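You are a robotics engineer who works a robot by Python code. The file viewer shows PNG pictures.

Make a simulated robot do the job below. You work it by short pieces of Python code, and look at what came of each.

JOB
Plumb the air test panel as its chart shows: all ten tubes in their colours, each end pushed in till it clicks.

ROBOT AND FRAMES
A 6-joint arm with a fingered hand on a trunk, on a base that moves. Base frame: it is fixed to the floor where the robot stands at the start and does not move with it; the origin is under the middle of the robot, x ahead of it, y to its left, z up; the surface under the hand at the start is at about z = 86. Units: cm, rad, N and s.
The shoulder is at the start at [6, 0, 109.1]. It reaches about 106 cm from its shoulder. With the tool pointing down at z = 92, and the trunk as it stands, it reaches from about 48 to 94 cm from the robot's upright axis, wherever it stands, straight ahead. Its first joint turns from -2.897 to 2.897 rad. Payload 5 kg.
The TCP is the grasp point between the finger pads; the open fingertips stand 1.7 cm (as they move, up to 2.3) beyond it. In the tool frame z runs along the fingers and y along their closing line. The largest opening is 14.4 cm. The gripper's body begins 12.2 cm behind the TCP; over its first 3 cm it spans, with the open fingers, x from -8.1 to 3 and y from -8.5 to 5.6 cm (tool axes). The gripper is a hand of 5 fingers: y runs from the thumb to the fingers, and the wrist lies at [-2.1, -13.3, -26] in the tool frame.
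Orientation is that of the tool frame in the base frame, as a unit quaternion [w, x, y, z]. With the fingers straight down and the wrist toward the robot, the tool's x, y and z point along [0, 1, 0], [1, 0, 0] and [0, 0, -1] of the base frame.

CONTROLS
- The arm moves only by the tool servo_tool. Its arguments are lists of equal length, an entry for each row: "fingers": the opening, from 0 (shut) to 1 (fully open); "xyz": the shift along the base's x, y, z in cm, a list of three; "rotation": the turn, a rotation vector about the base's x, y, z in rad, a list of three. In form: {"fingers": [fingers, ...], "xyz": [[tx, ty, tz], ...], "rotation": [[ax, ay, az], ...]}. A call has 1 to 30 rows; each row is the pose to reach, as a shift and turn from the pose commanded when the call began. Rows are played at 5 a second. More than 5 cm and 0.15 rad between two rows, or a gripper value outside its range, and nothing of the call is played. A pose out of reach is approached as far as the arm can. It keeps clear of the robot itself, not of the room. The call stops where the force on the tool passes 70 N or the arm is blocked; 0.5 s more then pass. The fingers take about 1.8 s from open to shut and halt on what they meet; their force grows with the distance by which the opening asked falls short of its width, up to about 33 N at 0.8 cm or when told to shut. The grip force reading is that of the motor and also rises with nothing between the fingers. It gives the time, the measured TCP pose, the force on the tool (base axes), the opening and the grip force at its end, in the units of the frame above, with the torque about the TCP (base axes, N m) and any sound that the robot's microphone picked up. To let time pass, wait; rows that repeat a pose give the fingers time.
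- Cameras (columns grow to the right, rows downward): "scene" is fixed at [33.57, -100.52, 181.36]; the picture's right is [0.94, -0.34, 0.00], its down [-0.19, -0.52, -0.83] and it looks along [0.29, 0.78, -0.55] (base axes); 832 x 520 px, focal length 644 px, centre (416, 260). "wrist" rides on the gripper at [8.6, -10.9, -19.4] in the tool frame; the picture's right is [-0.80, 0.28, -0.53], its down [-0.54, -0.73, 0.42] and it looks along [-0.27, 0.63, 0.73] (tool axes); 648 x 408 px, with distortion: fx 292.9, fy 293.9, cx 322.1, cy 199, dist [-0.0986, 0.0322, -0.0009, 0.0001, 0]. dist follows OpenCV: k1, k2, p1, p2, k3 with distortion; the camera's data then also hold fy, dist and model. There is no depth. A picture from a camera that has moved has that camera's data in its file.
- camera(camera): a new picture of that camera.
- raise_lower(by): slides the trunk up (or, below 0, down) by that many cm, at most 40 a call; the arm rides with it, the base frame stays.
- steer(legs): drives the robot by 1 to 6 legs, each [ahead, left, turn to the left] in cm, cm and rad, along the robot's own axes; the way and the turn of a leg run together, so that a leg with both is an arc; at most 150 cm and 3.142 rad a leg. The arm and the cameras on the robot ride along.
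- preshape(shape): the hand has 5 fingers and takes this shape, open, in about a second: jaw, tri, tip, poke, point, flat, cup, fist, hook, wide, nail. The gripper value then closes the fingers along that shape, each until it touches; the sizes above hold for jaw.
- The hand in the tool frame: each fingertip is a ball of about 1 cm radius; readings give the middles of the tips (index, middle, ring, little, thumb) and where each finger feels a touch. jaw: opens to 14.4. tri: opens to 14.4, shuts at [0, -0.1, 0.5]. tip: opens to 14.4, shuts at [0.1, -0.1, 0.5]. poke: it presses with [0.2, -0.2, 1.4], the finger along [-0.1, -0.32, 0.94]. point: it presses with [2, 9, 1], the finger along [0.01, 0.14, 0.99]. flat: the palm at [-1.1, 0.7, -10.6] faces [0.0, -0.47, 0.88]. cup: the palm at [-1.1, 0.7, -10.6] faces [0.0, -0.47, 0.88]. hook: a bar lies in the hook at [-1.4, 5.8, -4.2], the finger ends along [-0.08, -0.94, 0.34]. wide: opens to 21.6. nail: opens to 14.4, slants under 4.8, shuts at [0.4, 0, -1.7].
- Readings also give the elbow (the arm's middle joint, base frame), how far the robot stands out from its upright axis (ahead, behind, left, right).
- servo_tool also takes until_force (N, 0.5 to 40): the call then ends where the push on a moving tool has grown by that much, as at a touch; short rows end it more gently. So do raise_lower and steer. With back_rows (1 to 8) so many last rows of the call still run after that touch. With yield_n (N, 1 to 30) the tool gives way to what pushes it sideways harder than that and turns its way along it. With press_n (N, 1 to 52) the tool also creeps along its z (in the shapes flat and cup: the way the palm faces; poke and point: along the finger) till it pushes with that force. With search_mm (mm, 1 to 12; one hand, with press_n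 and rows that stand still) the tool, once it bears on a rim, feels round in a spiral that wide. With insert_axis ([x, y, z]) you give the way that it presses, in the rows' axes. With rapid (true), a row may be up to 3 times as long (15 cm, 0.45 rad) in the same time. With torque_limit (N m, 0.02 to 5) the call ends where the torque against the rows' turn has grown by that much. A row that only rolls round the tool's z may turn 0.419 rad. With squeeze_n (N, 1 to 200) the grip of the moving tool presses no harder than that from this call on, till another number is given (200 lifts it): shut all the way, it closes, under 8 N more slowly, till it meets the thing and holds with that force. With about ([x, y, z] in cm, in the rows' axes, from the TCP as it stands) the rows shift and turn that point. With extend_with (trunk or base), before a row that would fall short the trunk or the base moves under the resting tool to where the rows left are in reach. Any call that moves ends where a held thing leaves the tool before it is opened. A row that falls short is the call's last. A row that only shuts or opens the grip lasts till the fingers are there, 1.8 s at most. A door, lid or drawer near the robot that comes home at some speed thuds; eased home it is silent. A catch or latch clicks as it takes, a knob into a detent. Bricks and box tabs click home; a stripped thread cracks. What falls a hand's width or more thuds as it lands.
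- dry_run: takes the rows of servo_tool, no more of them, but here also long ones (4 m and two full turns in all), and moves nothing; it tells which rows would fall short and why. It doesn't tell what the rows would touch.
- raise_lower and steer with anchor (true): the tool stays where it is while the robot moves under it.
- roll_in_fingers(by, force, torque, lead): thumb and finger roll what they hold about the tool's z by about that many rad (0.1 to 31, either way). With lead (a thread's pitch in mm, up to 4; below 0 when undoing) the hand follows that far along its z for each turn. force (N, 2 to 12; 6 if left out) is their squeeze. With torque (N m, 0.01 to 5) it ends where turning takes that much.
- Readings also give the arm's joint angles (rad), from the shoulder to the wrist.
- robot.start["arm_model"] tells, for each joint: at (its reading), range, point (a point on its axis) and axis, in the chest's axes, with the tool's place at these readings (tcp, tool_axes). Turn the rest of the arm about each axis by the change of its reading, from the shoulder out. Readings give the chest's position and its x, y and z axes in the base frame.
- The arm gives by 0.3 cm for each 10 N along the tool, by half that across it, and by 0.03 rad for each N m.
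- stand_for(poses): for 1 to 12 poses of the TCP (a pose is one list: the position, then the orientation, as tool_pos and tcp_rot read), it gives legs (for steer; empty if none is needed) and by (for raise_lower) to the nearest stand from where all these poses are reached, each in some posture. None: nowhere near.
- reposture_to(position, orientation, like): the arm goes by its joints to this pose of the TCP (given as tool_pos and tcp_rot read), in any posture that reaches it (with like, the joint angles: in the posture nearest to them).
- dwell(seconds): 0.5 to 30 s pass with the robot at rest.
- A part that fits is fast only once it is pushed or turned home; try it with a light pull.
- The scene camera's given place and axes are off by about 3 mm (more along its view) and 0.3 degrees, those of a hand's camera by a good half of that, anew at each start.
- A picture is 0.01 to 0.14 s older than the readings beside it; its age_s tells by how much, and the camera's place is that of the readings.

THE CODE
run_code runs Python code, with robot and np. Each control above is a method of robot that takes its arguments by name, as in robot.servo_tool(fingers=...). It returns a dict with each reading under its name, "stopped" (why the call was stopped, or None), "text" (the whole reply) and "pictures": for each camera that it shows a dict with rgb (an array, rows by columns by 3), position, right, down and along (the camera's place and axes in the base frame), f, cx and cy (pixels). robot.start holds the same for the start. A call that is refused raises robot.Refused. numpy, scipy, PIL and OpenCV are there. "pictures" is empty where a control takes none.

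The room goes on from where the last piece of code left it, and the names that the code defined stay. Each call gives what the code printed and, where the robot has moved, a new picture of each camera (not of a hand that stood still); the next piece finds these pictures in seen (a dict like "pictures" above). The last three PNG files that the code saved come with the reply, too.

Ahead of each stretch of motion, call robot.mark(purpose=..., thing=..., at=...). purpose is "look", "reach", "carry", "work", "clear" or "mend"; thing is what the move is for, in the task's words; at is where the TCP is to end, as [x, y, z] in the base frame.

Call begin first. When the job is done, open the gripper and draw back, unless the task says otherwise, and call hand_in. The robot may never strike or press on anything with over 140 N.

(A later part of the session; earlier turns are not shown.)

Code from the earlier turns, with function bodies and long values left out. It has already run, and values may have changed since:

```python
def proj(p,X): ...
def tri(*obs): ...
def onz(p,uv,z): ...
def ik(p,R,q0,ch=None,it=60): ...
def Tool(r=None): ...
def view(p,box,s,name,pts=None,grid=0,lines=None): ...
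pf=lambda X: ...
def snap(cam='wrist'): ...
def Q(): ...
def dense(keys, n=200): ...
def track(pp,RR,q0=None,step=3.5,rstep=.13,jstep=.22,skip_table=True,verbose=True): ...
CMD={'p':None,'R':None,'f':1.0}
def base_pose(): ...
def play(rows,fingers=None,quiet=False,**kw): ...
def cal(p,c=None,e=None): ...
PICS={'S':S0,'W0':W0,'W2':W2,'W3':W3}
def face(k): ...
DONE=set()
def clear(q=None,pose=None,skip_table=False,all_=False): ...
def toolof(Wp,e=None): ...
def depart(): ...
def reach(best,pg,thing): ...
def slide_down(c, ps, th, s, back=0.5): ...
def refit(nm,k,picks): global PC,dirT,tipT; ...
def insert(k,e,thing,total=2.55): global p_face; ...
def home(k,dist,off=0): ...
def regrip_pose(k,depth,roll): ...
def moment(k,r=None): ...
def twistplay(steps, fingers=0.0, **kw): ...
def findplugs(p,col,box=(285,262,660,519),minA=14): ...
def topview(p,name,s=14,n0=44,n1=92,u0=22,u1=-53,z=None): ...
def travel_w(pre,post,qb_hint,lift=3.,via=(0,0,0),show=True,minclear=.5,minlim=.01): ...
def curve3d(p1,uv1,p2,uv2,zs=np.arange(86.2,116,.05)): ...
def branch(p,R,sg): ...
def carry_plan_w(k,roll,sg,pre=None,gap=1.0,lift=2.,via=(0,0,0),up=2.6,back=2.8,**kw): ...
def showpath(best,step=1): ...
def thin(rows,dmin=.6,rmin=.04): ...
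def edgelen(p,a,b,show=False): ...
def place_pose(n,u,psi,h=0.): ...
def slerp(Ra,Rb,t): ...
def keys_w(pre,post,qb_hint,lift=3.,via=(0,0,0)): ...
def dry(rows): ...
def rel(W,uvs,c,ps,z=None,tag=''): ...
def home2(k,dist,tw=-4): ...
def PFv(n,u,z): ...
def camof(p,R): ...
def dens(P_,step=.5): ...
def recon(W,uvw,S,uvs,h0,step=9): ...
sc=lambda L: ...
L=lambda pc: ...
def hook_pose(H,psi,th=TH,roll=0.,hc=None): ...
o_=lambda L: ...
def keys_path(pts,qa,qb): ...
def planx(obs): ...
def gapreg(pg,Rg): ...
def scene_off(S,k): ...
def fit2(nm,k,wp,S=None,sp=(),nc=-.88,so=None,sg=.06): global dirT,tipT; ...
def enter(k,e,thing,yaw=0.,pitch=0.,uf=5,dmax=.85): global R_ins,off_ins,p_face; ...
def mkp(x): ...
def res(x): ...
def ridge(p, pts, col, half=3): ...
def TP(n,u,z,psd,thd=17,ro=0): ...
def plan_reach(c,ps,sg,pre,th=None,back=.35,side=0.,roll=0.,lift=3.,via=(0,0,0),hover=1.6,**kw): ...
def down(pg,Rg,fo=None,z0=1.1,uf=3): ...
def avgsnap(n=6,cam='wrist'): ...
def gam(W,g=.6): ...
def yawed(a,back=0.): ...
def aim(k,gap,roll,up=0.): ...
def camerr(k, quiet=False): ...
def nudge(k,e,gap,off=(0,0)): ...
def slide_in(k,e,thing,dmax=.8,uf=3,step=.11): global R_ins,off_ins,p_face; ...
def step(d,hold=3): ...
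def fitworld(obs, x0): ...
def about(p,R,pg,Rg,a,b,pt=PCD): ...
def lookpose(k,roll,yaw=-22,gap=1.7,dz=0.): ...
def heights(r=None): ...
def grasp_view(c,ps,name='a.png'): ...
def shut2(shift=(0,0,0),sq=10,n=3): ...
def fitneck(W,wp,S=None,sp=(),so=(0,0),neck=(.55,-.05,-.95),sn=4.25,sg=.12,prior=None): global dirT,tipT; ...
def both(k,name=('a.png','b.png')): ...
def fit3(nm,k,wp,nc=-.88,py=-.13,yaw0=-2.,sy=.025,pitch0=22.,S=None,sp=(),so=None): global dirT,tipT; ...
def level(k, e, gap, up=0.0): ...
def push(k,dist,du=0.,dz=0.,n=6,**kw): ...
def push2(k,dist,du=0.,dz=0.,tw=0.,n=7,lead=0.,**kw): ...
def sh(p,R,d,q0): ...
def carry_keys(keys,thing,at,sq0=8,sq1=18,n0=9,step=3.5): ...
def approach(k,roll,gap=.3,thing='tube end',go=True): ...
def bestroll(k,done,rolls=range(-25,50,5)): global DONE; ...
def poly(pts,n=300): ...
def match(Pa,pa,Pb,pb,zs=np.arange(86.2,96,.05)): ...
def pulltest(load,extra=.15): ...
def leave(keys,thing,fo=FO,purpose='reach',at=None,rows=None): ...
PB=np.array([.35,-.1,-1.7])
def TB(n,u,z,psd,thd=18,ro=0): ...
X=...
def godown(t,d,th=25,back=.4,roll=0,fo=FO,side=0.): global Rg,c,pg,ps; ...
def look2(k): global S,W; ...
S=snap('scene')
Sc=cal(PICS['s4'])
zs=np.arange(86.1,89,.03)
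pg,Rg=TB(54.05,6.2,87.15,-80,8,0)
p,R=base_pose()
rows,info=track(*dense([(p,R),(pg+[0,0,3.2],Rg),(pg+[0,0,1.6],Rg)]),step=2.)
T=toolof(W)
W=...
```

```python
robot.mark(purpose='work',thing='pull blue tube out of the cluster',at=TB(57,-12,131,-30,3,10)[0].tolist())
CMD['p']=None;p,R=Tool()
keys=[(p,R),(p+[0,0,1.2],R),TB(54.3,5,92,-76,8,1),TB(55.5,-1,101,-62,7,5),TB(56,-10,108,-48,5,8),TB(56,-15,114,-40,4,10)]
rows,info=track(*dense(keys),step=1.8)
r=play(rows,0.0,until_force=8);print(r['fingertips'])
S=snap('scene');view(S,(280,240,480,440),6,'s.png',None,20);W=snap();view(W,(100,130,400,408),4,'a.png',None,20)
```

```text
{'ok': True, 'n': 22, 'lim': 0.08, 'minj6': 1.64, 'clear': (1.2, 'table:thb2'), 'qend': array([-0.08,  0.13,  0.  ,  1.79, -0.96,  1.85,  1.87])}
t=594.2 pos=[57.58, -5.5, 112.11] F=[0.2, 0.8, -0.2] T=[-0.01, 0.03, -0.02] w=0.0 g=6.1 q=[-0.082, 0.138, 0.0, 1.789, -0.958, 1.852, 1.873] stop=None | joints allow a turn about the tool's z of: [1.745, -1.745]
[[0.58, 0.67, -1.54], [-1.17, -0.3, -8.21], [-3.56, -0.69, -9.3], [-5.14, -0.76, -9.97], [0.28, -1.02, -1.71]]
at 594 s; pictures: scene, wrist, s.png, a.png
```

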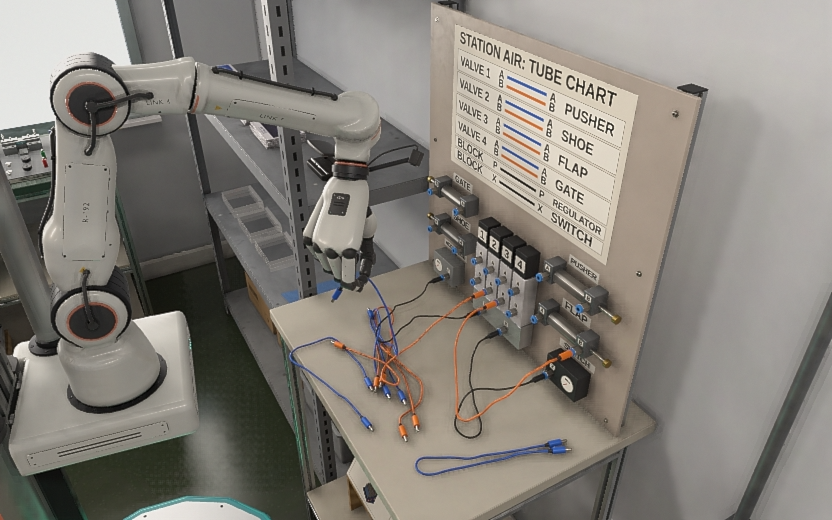

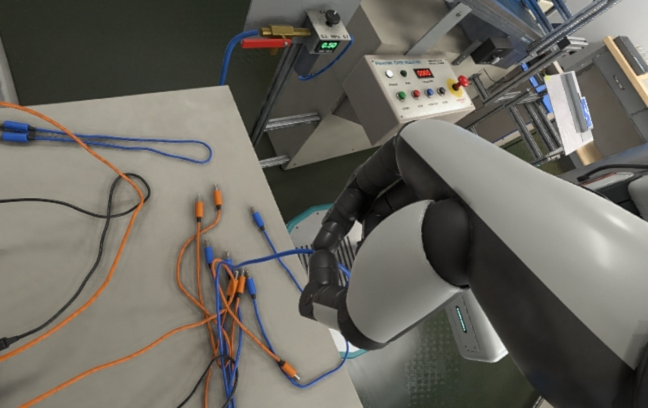

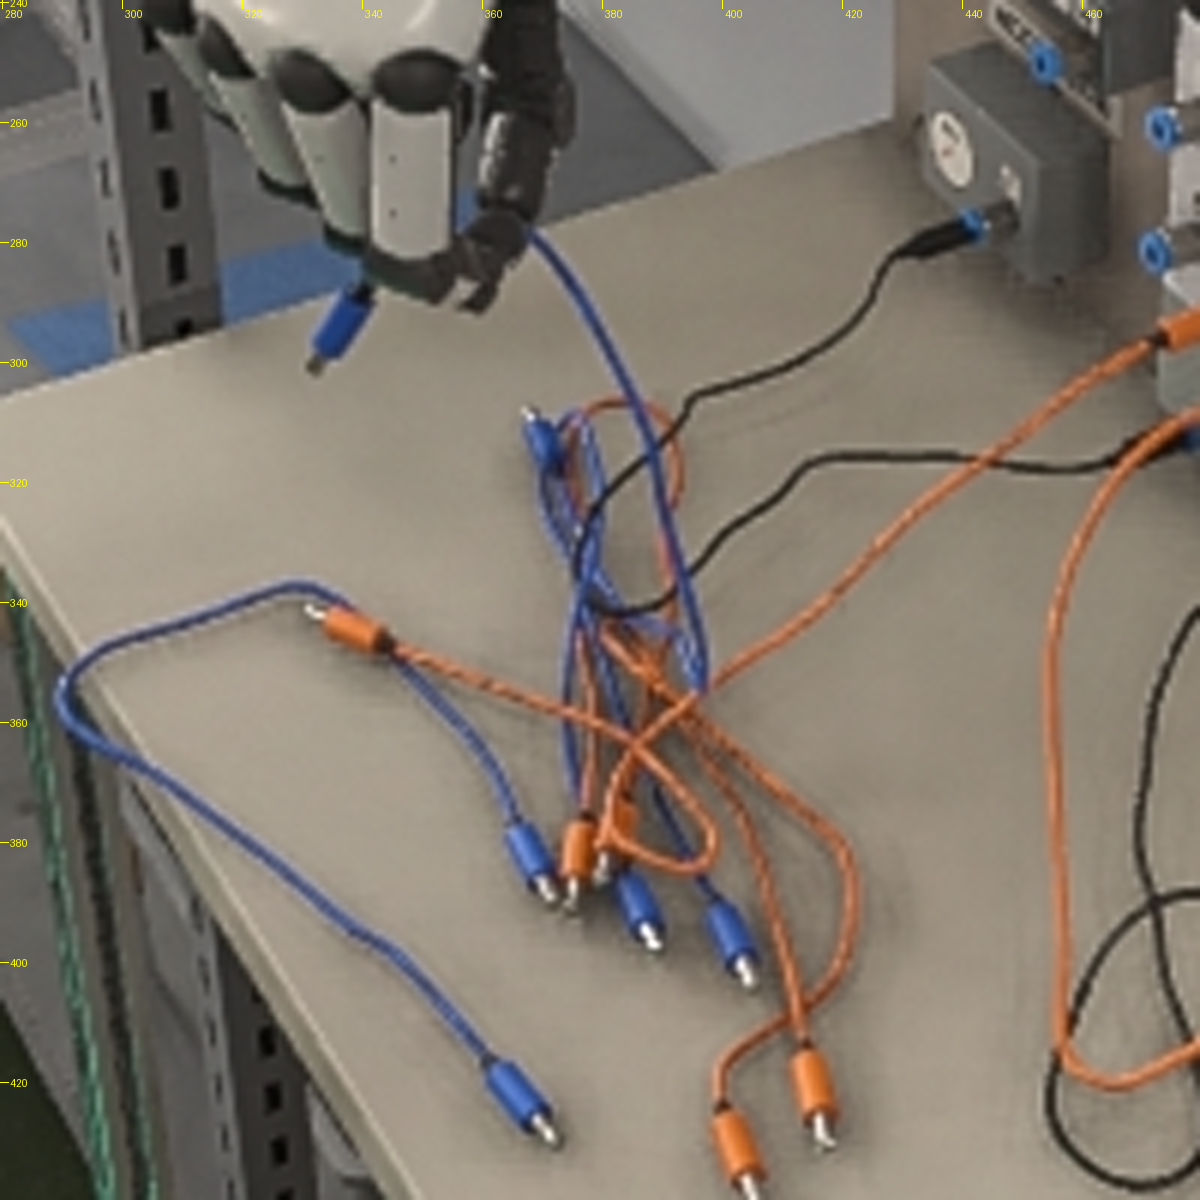

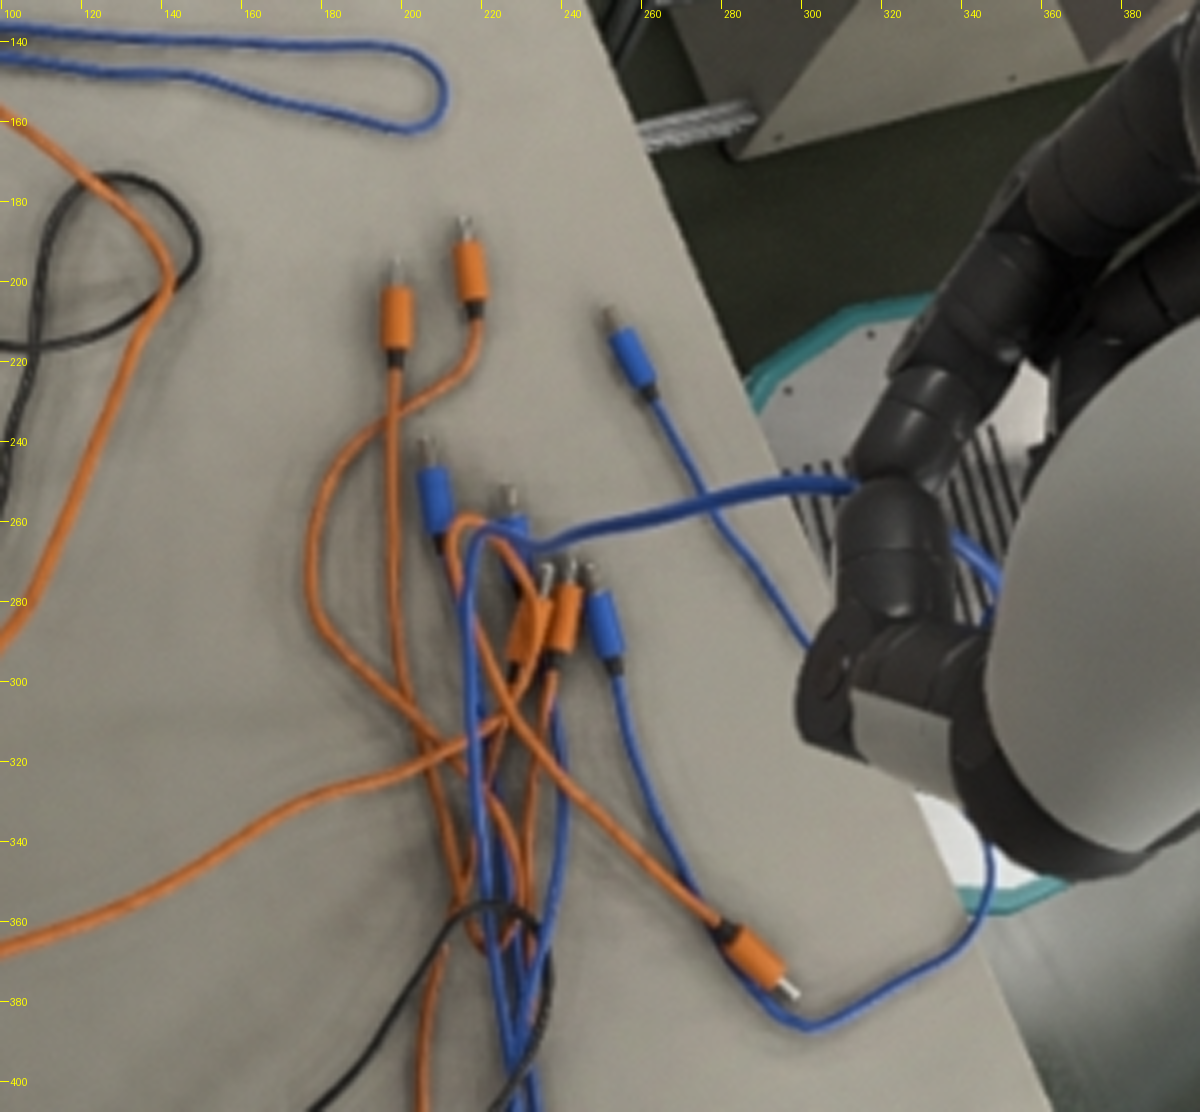

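```python
p,R=base_pose();keys=[(p,R),TB(56,-18.5,122,-36,4,10),TB(55.5,-20,132,-30,4,10)]
rows,info=track(*dense(keys),step=1.8)
r=play(rows,0.0,until_force=8);print(r['fingertips'])
S=snap('scene');view(S,(280,160,480,440),4.5,'s.png',None,20);W=snap();view(W,(100,130,400,408),4,'a.png',None,20)
```

```text
{'ok': True, 'n': 13, 'lim': 0.58, 'minj6': 1.85, 'clear': (22.5, 'panel:cam'), 'qend': array([ 0.02,  0.07,  0.  ,  1.42, -1.28,  2.28,  1.2 ])}
t=602.2 pos=[57.9, -10.42, 130.15] F=[0.0, -0.2, 0.2] T=[-0.05, 0.0, 0.02] w=0.0 g=5.5 q=[0.016, 0.072, 0.0, 1.426, -1.285, 2.283, 1.204] stop=None | joints allow a turn about the tool's z of: [0.349, -3.665]
[[0.58, 0.67, -1.54], [-1.17, -0.3, -8.21], [-3.56, -0.69, -9.3], [-5.14, -0.76, -9.97], [0.28, -1.02, -1.71]]
at 603 s; pictures: scene, wrist, s.png, a.png
```

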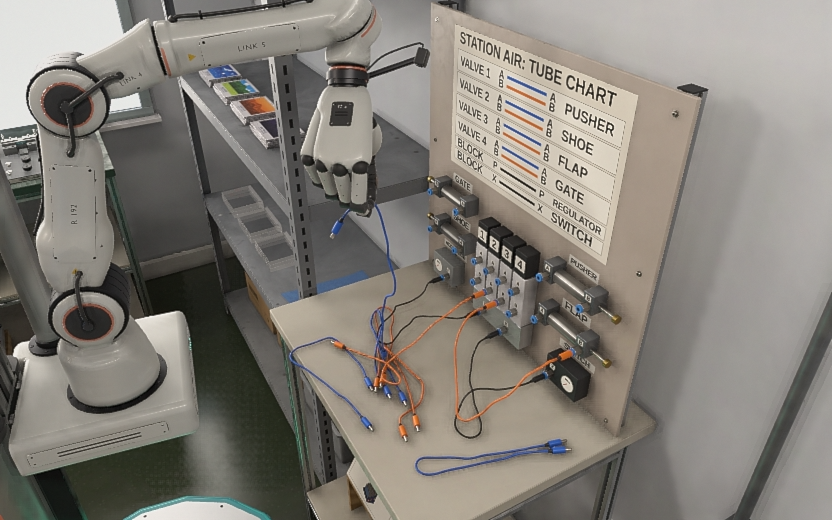

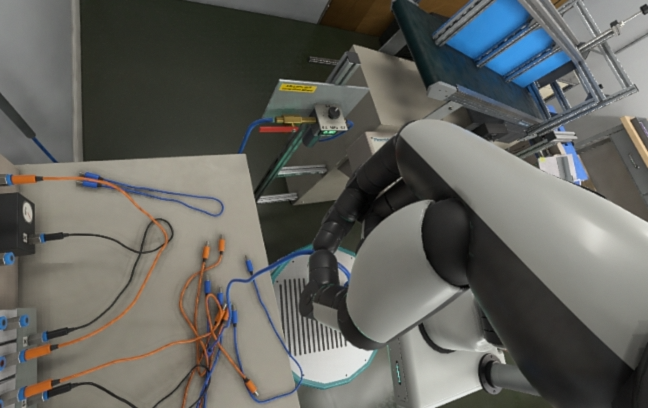

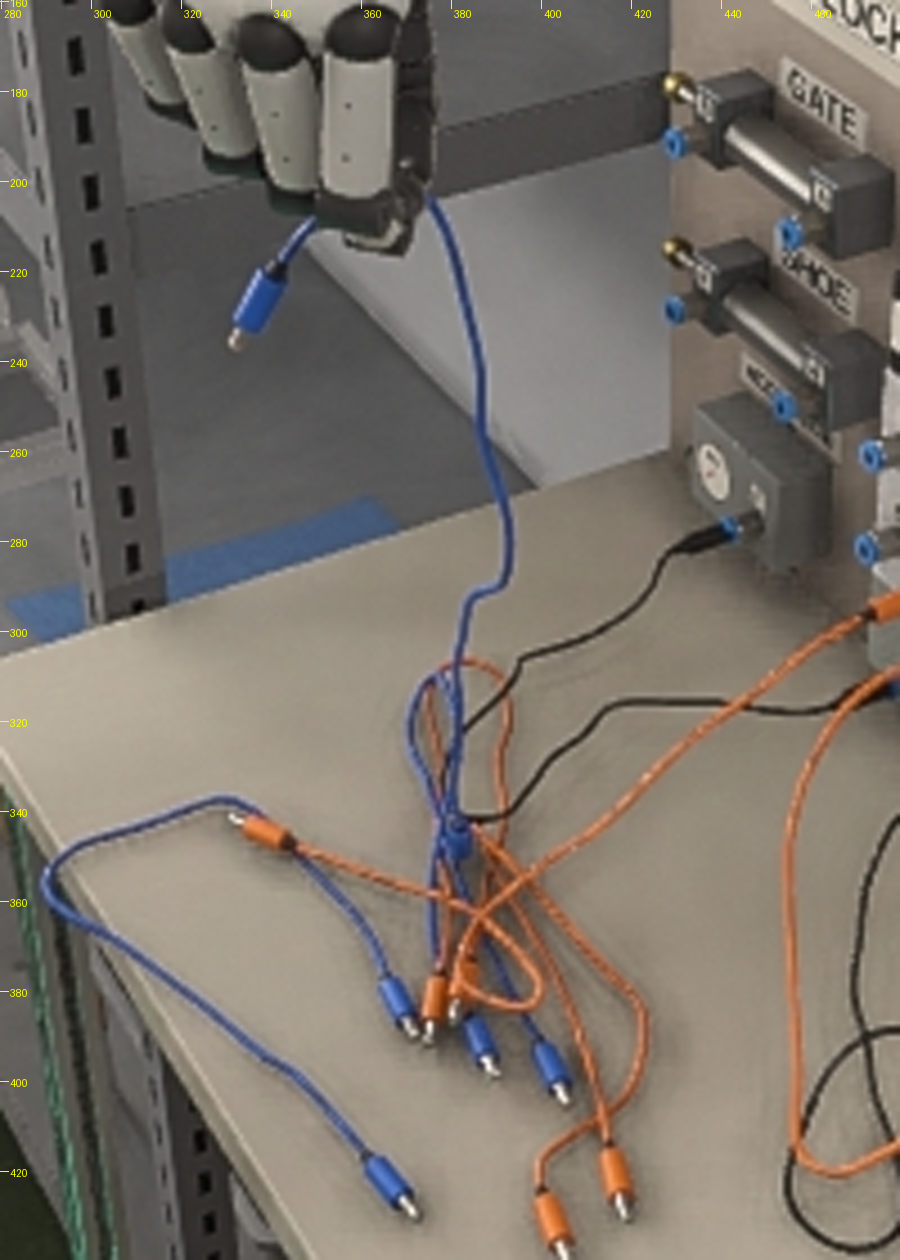

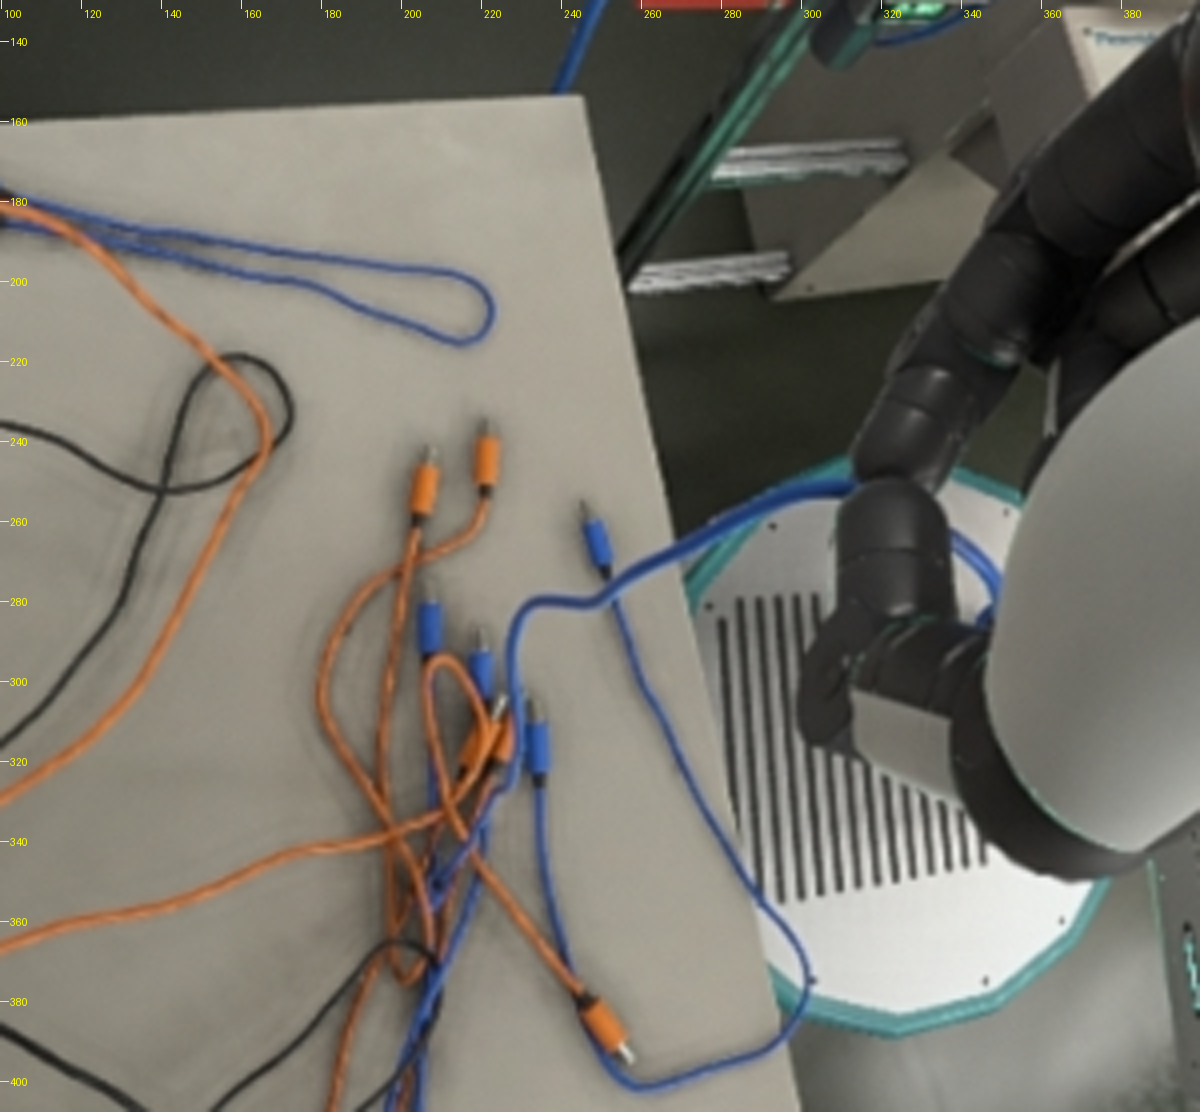

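```python
import inspect
S=snap('scene');W=snap()
view(S,(250,40,620,440),3,'a.png',None,20);topview(S,'b.png');view(W,(0,0,648,408),2,'c.png')
print(pf(Tool()[0]),Q().round(2))
```

```text
[ 55.39 -19.81 130.15] [ 0.02  0.07  0.    1.43 -1.28  2.28  1.2 ]
at 604 s; pictures: a.png, b.png, c.png
```

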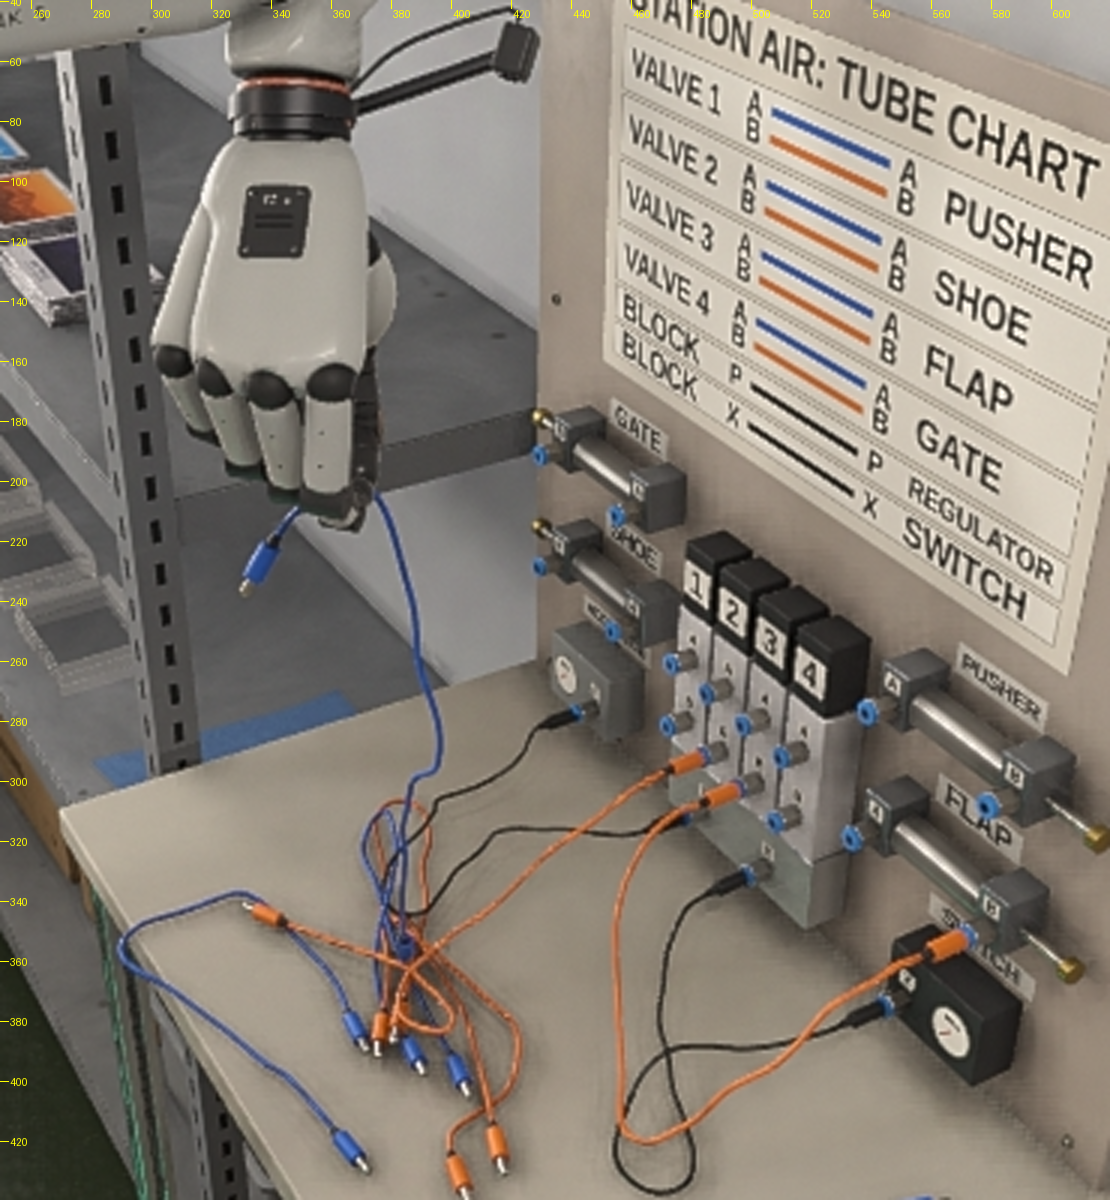

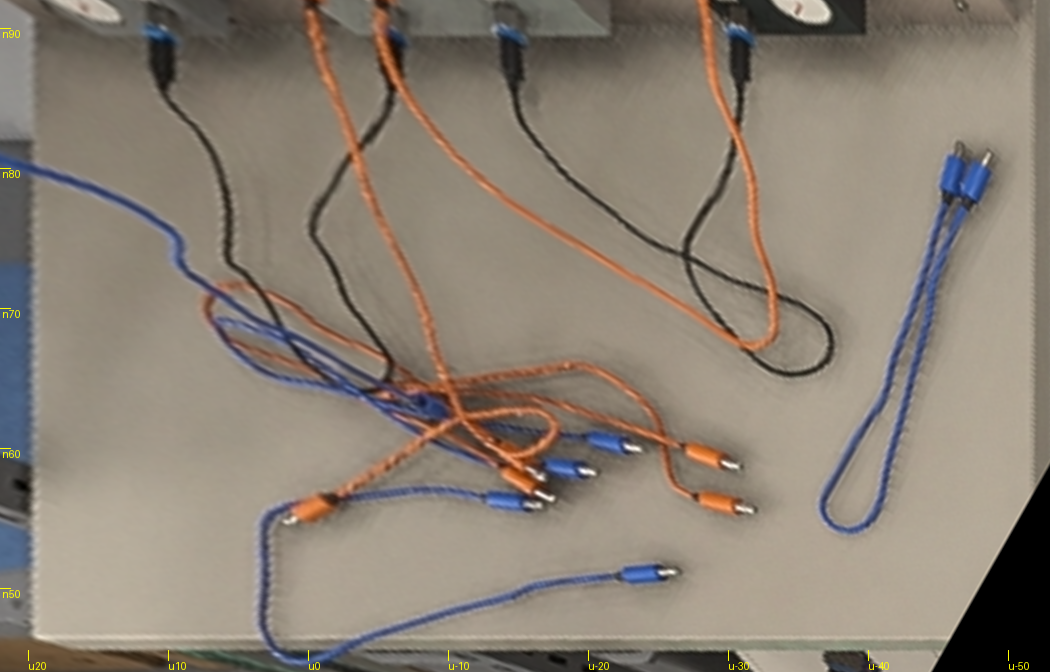

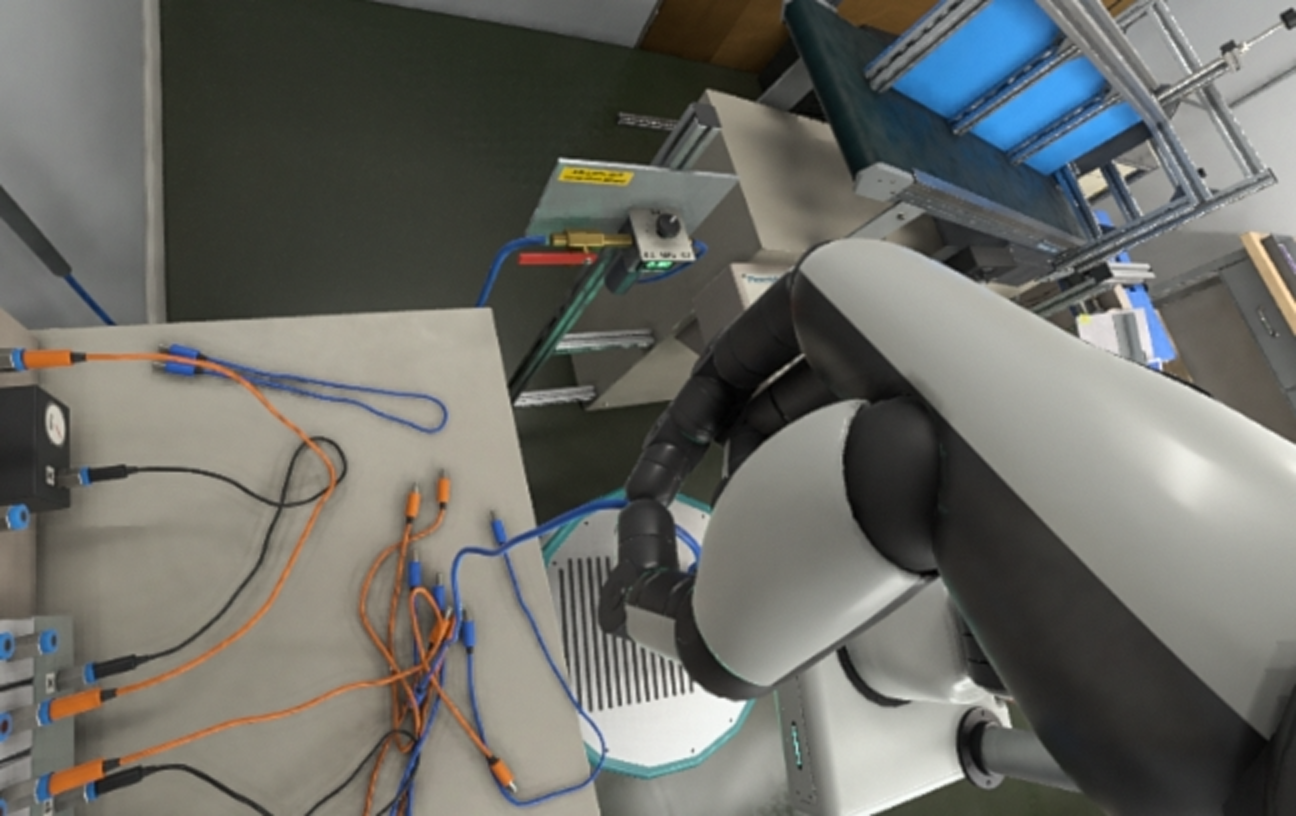

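```python
keys=[base_pose(),TB(56,-18.5,135.5,-32,4,10),TB(55.5,-18.5,139.5,-36,4,10)]
rows,info=track(*dense(keys),step=1.5)
assert info['ok'] and info['lim']>0 and info['clear'][0]>.4
robot.mark(purpose='carry',thing='blue tube',at=rows[-1][0].tolist())
r=play(rows,0.0)
S=snap('scene');W=snap()
view(S,(250,40,620,440),3,'a.png',None,20);view(W,(0,100,420,408),3,'c.png')
```

```text
{'ok': True, 'n': 8, 'lim': 0.03, 'minj6': 2.28, 'clear': (22.6, 'panel:cam'), 'qend': array([-0.01,  0.16,  0.  ,  1.13, -1.73,  2.83,  0.8 ])}
t=605.9 pos=[57.75, -8.93, 137.68] F=[0.0, 0.8, -0.4] T=[-0.02, 0.01, -0.03] w=0.0 g=5.3 q=[-0.014, 0.157, 0.0, 1.133, -1.74, 2.834, 0.792] stop=None | joints allow a turn about the tool's z of: [0.0, -3.84]
at 606 s; pictures: scene, wrist, a.png, c.png
```

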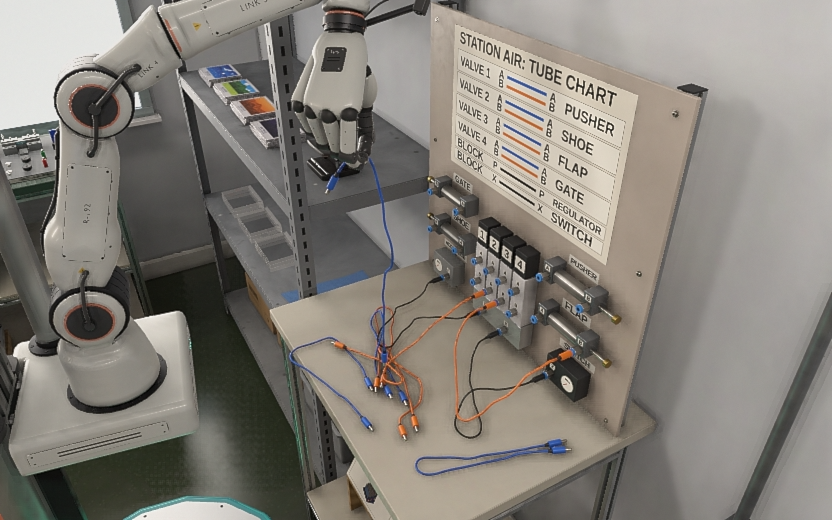

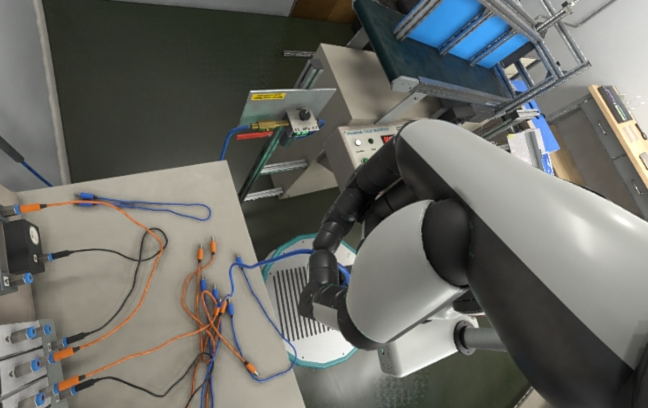

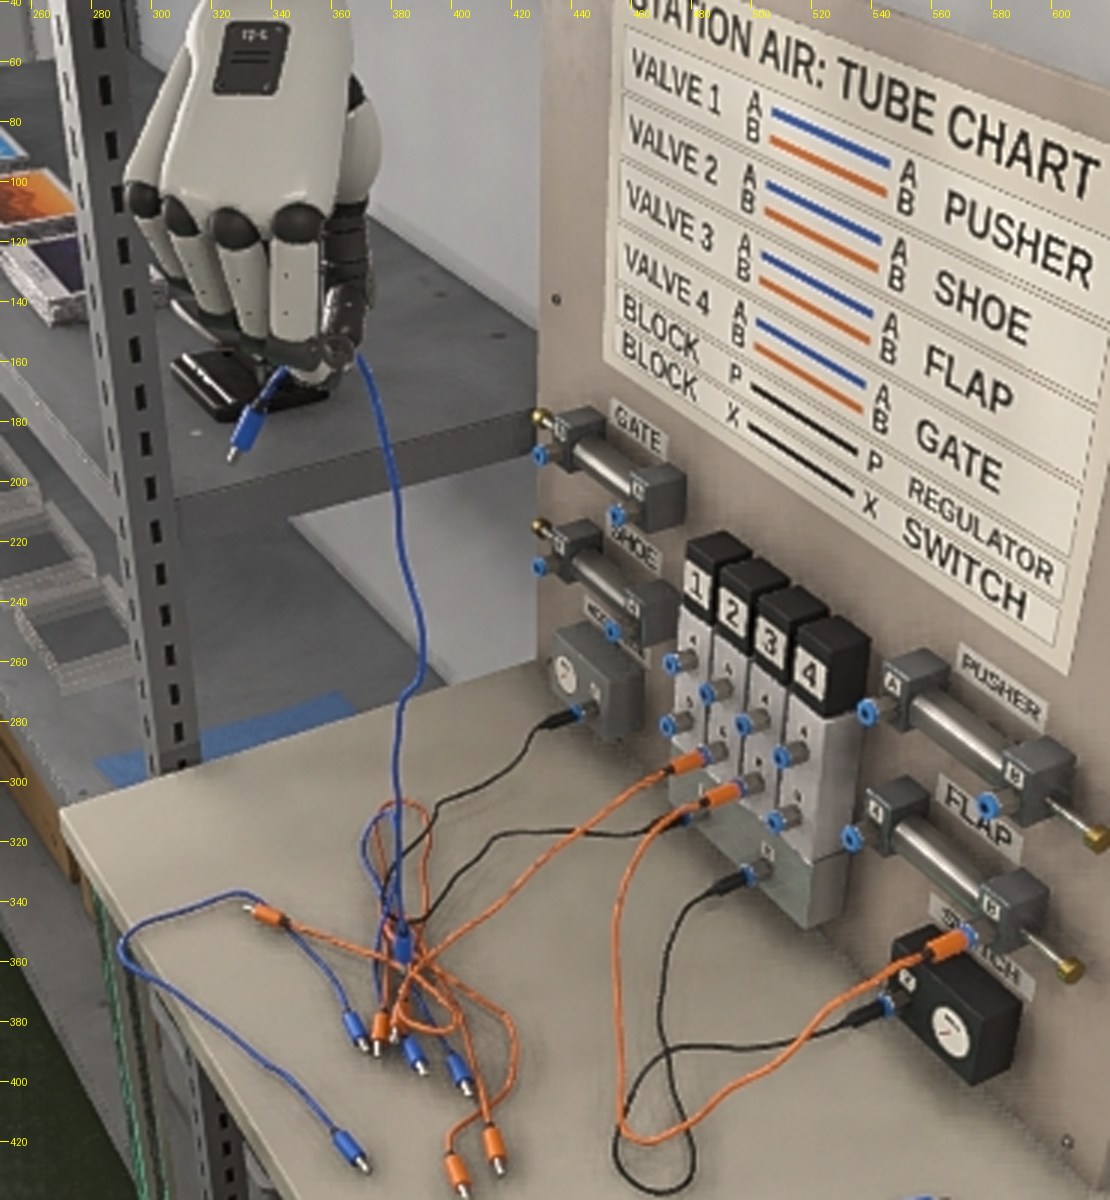

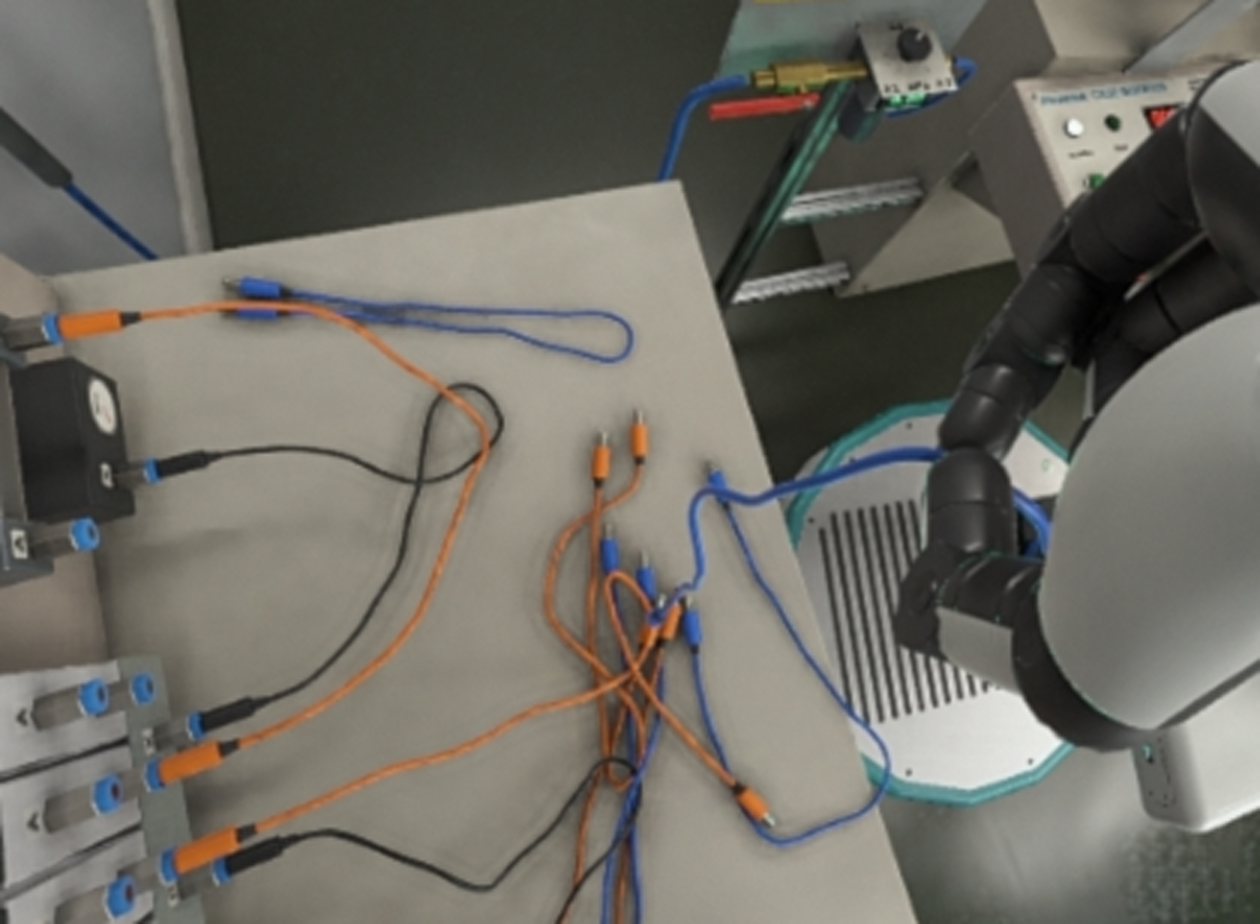

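```python
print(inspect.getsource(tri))
X=tri([(cal(S),(384,356)),(cal(W),(218.5,306.5))]);print(X, pf(X[0] if isinstance(X,tuple) else X))
view(S,(360,320,410,380),14,'a.png',None,10);view(W,(195,280,250,330),14,'b.png',None,10)
for hp in [(50,-38,137.5,-55),(49.5,-38,135,-65),(49.5,-36,130,-70),(50,-25,118,-75),(51,-10,105,-75),(55,4,96,-70)]:
    p,R=TB(*hp,4,8);q,e=ik(p,R,Q());print(hp,q.round(2),'%.3f'%e,clear(q,skip_table=True))
```

```text
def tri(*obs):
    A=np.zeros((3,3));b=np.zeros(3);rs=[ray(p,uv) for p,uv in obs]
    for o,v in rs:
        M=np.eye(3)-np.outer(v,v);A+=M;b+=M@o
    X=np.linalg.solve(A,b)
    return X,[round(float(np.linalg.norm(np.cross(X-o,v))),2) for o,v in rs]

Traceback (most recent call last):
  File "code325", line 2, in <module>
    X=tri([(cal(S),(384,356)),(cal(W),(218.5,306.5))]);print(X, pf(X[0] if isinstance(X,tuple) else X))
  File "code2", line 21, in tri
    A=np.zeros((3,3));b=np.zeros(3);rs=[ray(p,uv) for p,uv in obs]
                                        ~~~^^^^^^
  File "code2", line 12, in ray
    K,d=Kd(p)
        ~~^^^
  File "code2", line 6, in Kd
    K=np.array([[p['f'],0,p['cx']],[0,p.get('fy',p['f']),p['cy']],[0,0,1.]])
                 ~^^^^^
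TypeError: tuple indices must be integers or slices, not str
at 606 s; pictures: none, as the robot has not moved
```

```python
X=tri((cal(S),(384,356)),(cal(W),(218.5,306.5)));print(X, pf(X[0]))
view(S,(360,320,410,380),14,'a.png',None,10);view(W,(195,280,250,330),14,'b.png',None,10)
for hp in [(50,-38,137.5,-55),(49.5,-38,135,-65),(49.5,-36,130,-70),(50,-25,118,-75),(51,-10,105,-75),(55,4,96,-70)]:
    p,R=TB(*hp,4,8);q,e=ik(p,R,Q());print(hp,q.round(2),'%.3f'%e,clear(q,skip_table=True))
```

```text
(array([61.  , -6.25, 93.83]), [0.08, 0.08]) [ 59.14 -16.21  93.83]
(50, -38, 137.5, -55) [ 0.39  0.32  0.    0.98 -1.7   2.74  0.8 ] 0.000 (28.5, 'panel:cam')
(49.5, -38, 135, -65) [ 0.4   0.34  0.    1.02 -1.72  2.82  0.92] 0.000 (27.4, 'panel:wrist')
(49.5, -36, 130, -70) [ 0.38  0.29  0.    1.21 -1.46  2.58  1.3 ] 0.000 (26.6, 'panel:wrist')
(50, -25, 118, -75) [ 0.19  0.18  0.    1.65 -1.03  2.18  1.96] 0.000 (25.6, 'panel:wrist')
(51, -10, 105, -75) [-0.11  0.24  0.    1.91 -0.7   1.81  2.49] 0.000 (19.3, 'table:idx2')
(55, 4, 96, -70) [-0.39  0.48  0.    1.8  -0.53  1.63  2.74] 0.000 (7.7, 'post:wrist')
at 606 s; pictures: a.png, b.png
```

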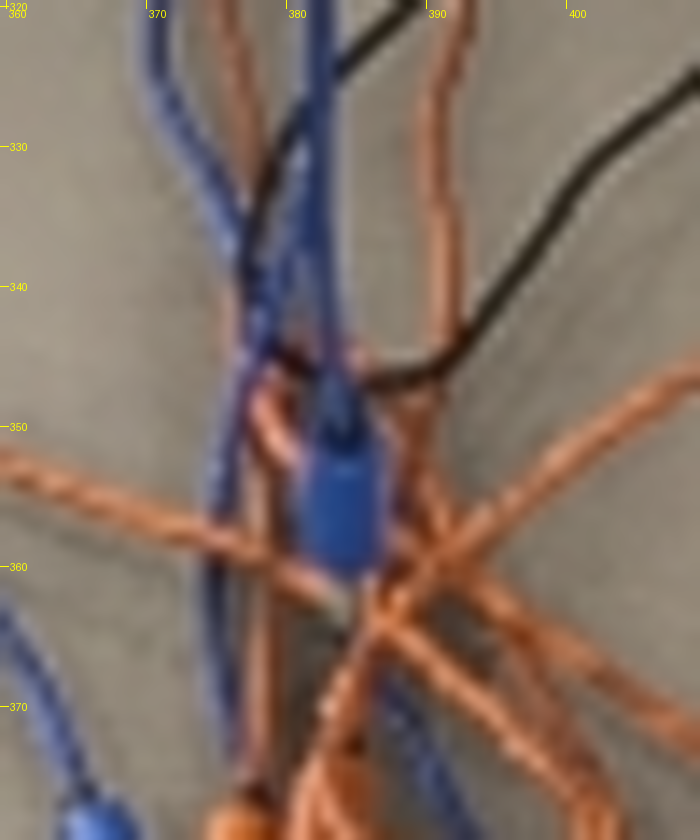

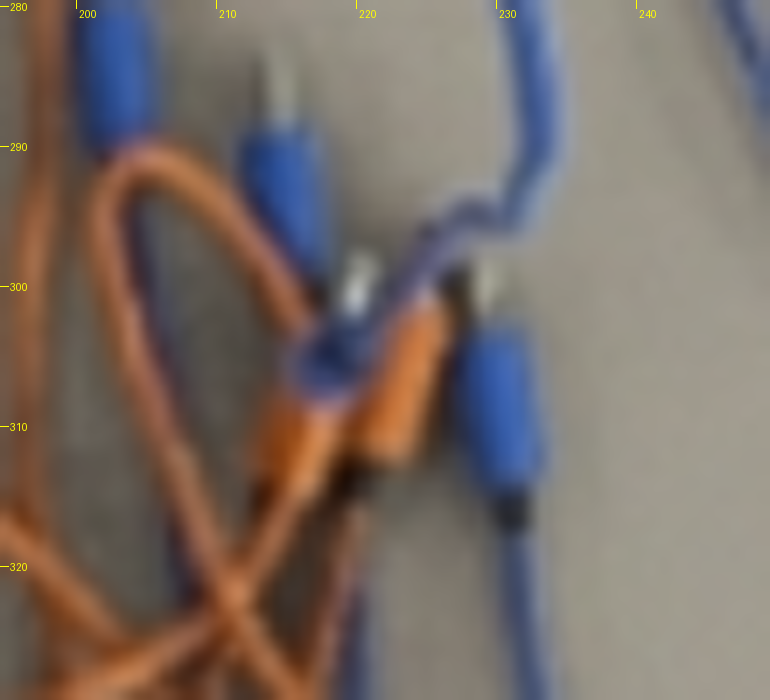

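```python
keys=[base_pose(),TB(50.5,-29,138.8,-46,4,10),TB(48.5,-38,137.3,-54,4,9),TB(48.3,-40,135.8,-57,4,8)]
rows,info=track(*dense(keys),step=2.2)
assert info['ok'] and info['lim']>0 and info['clear'][0]>.4
robot.mark(purpose='carry',thing='blue tube',at=TB(49,5,87.5,-70,8)[0].tolist())
r=play(rows,0.0)
S=snap('scene');W=snap()
view(S,(340,380,480,520),7,'a.png',None,10);view(W,(0,100,420,408),3,'c.png',None,20)
```

```text
{'ok': True, 'n': 13, 'lim': 0.03, 'minj6': 2.6, 'clear': (23.4, 'panel:cam'), 'qend': array([ 0.44,  0.3 ,  0.  ,  1.06, -1.57,  2.6 ,  0.93])}
t=609.6 pos=[54.17, -31.38, 134.04] F=[-0.5, 0.7, -1.2] T=[0.01, -0.03, 0.02] w=0.0 g=5.6 q=[0.435, 0.298, 0.0, 1.056, -1.576, 2.606, 0.929] stop=None | joints allow a turn about the tool's z of: [0.0, -3.665]
at 610 s; pictures: scene, wrist, a.png, c.png
```

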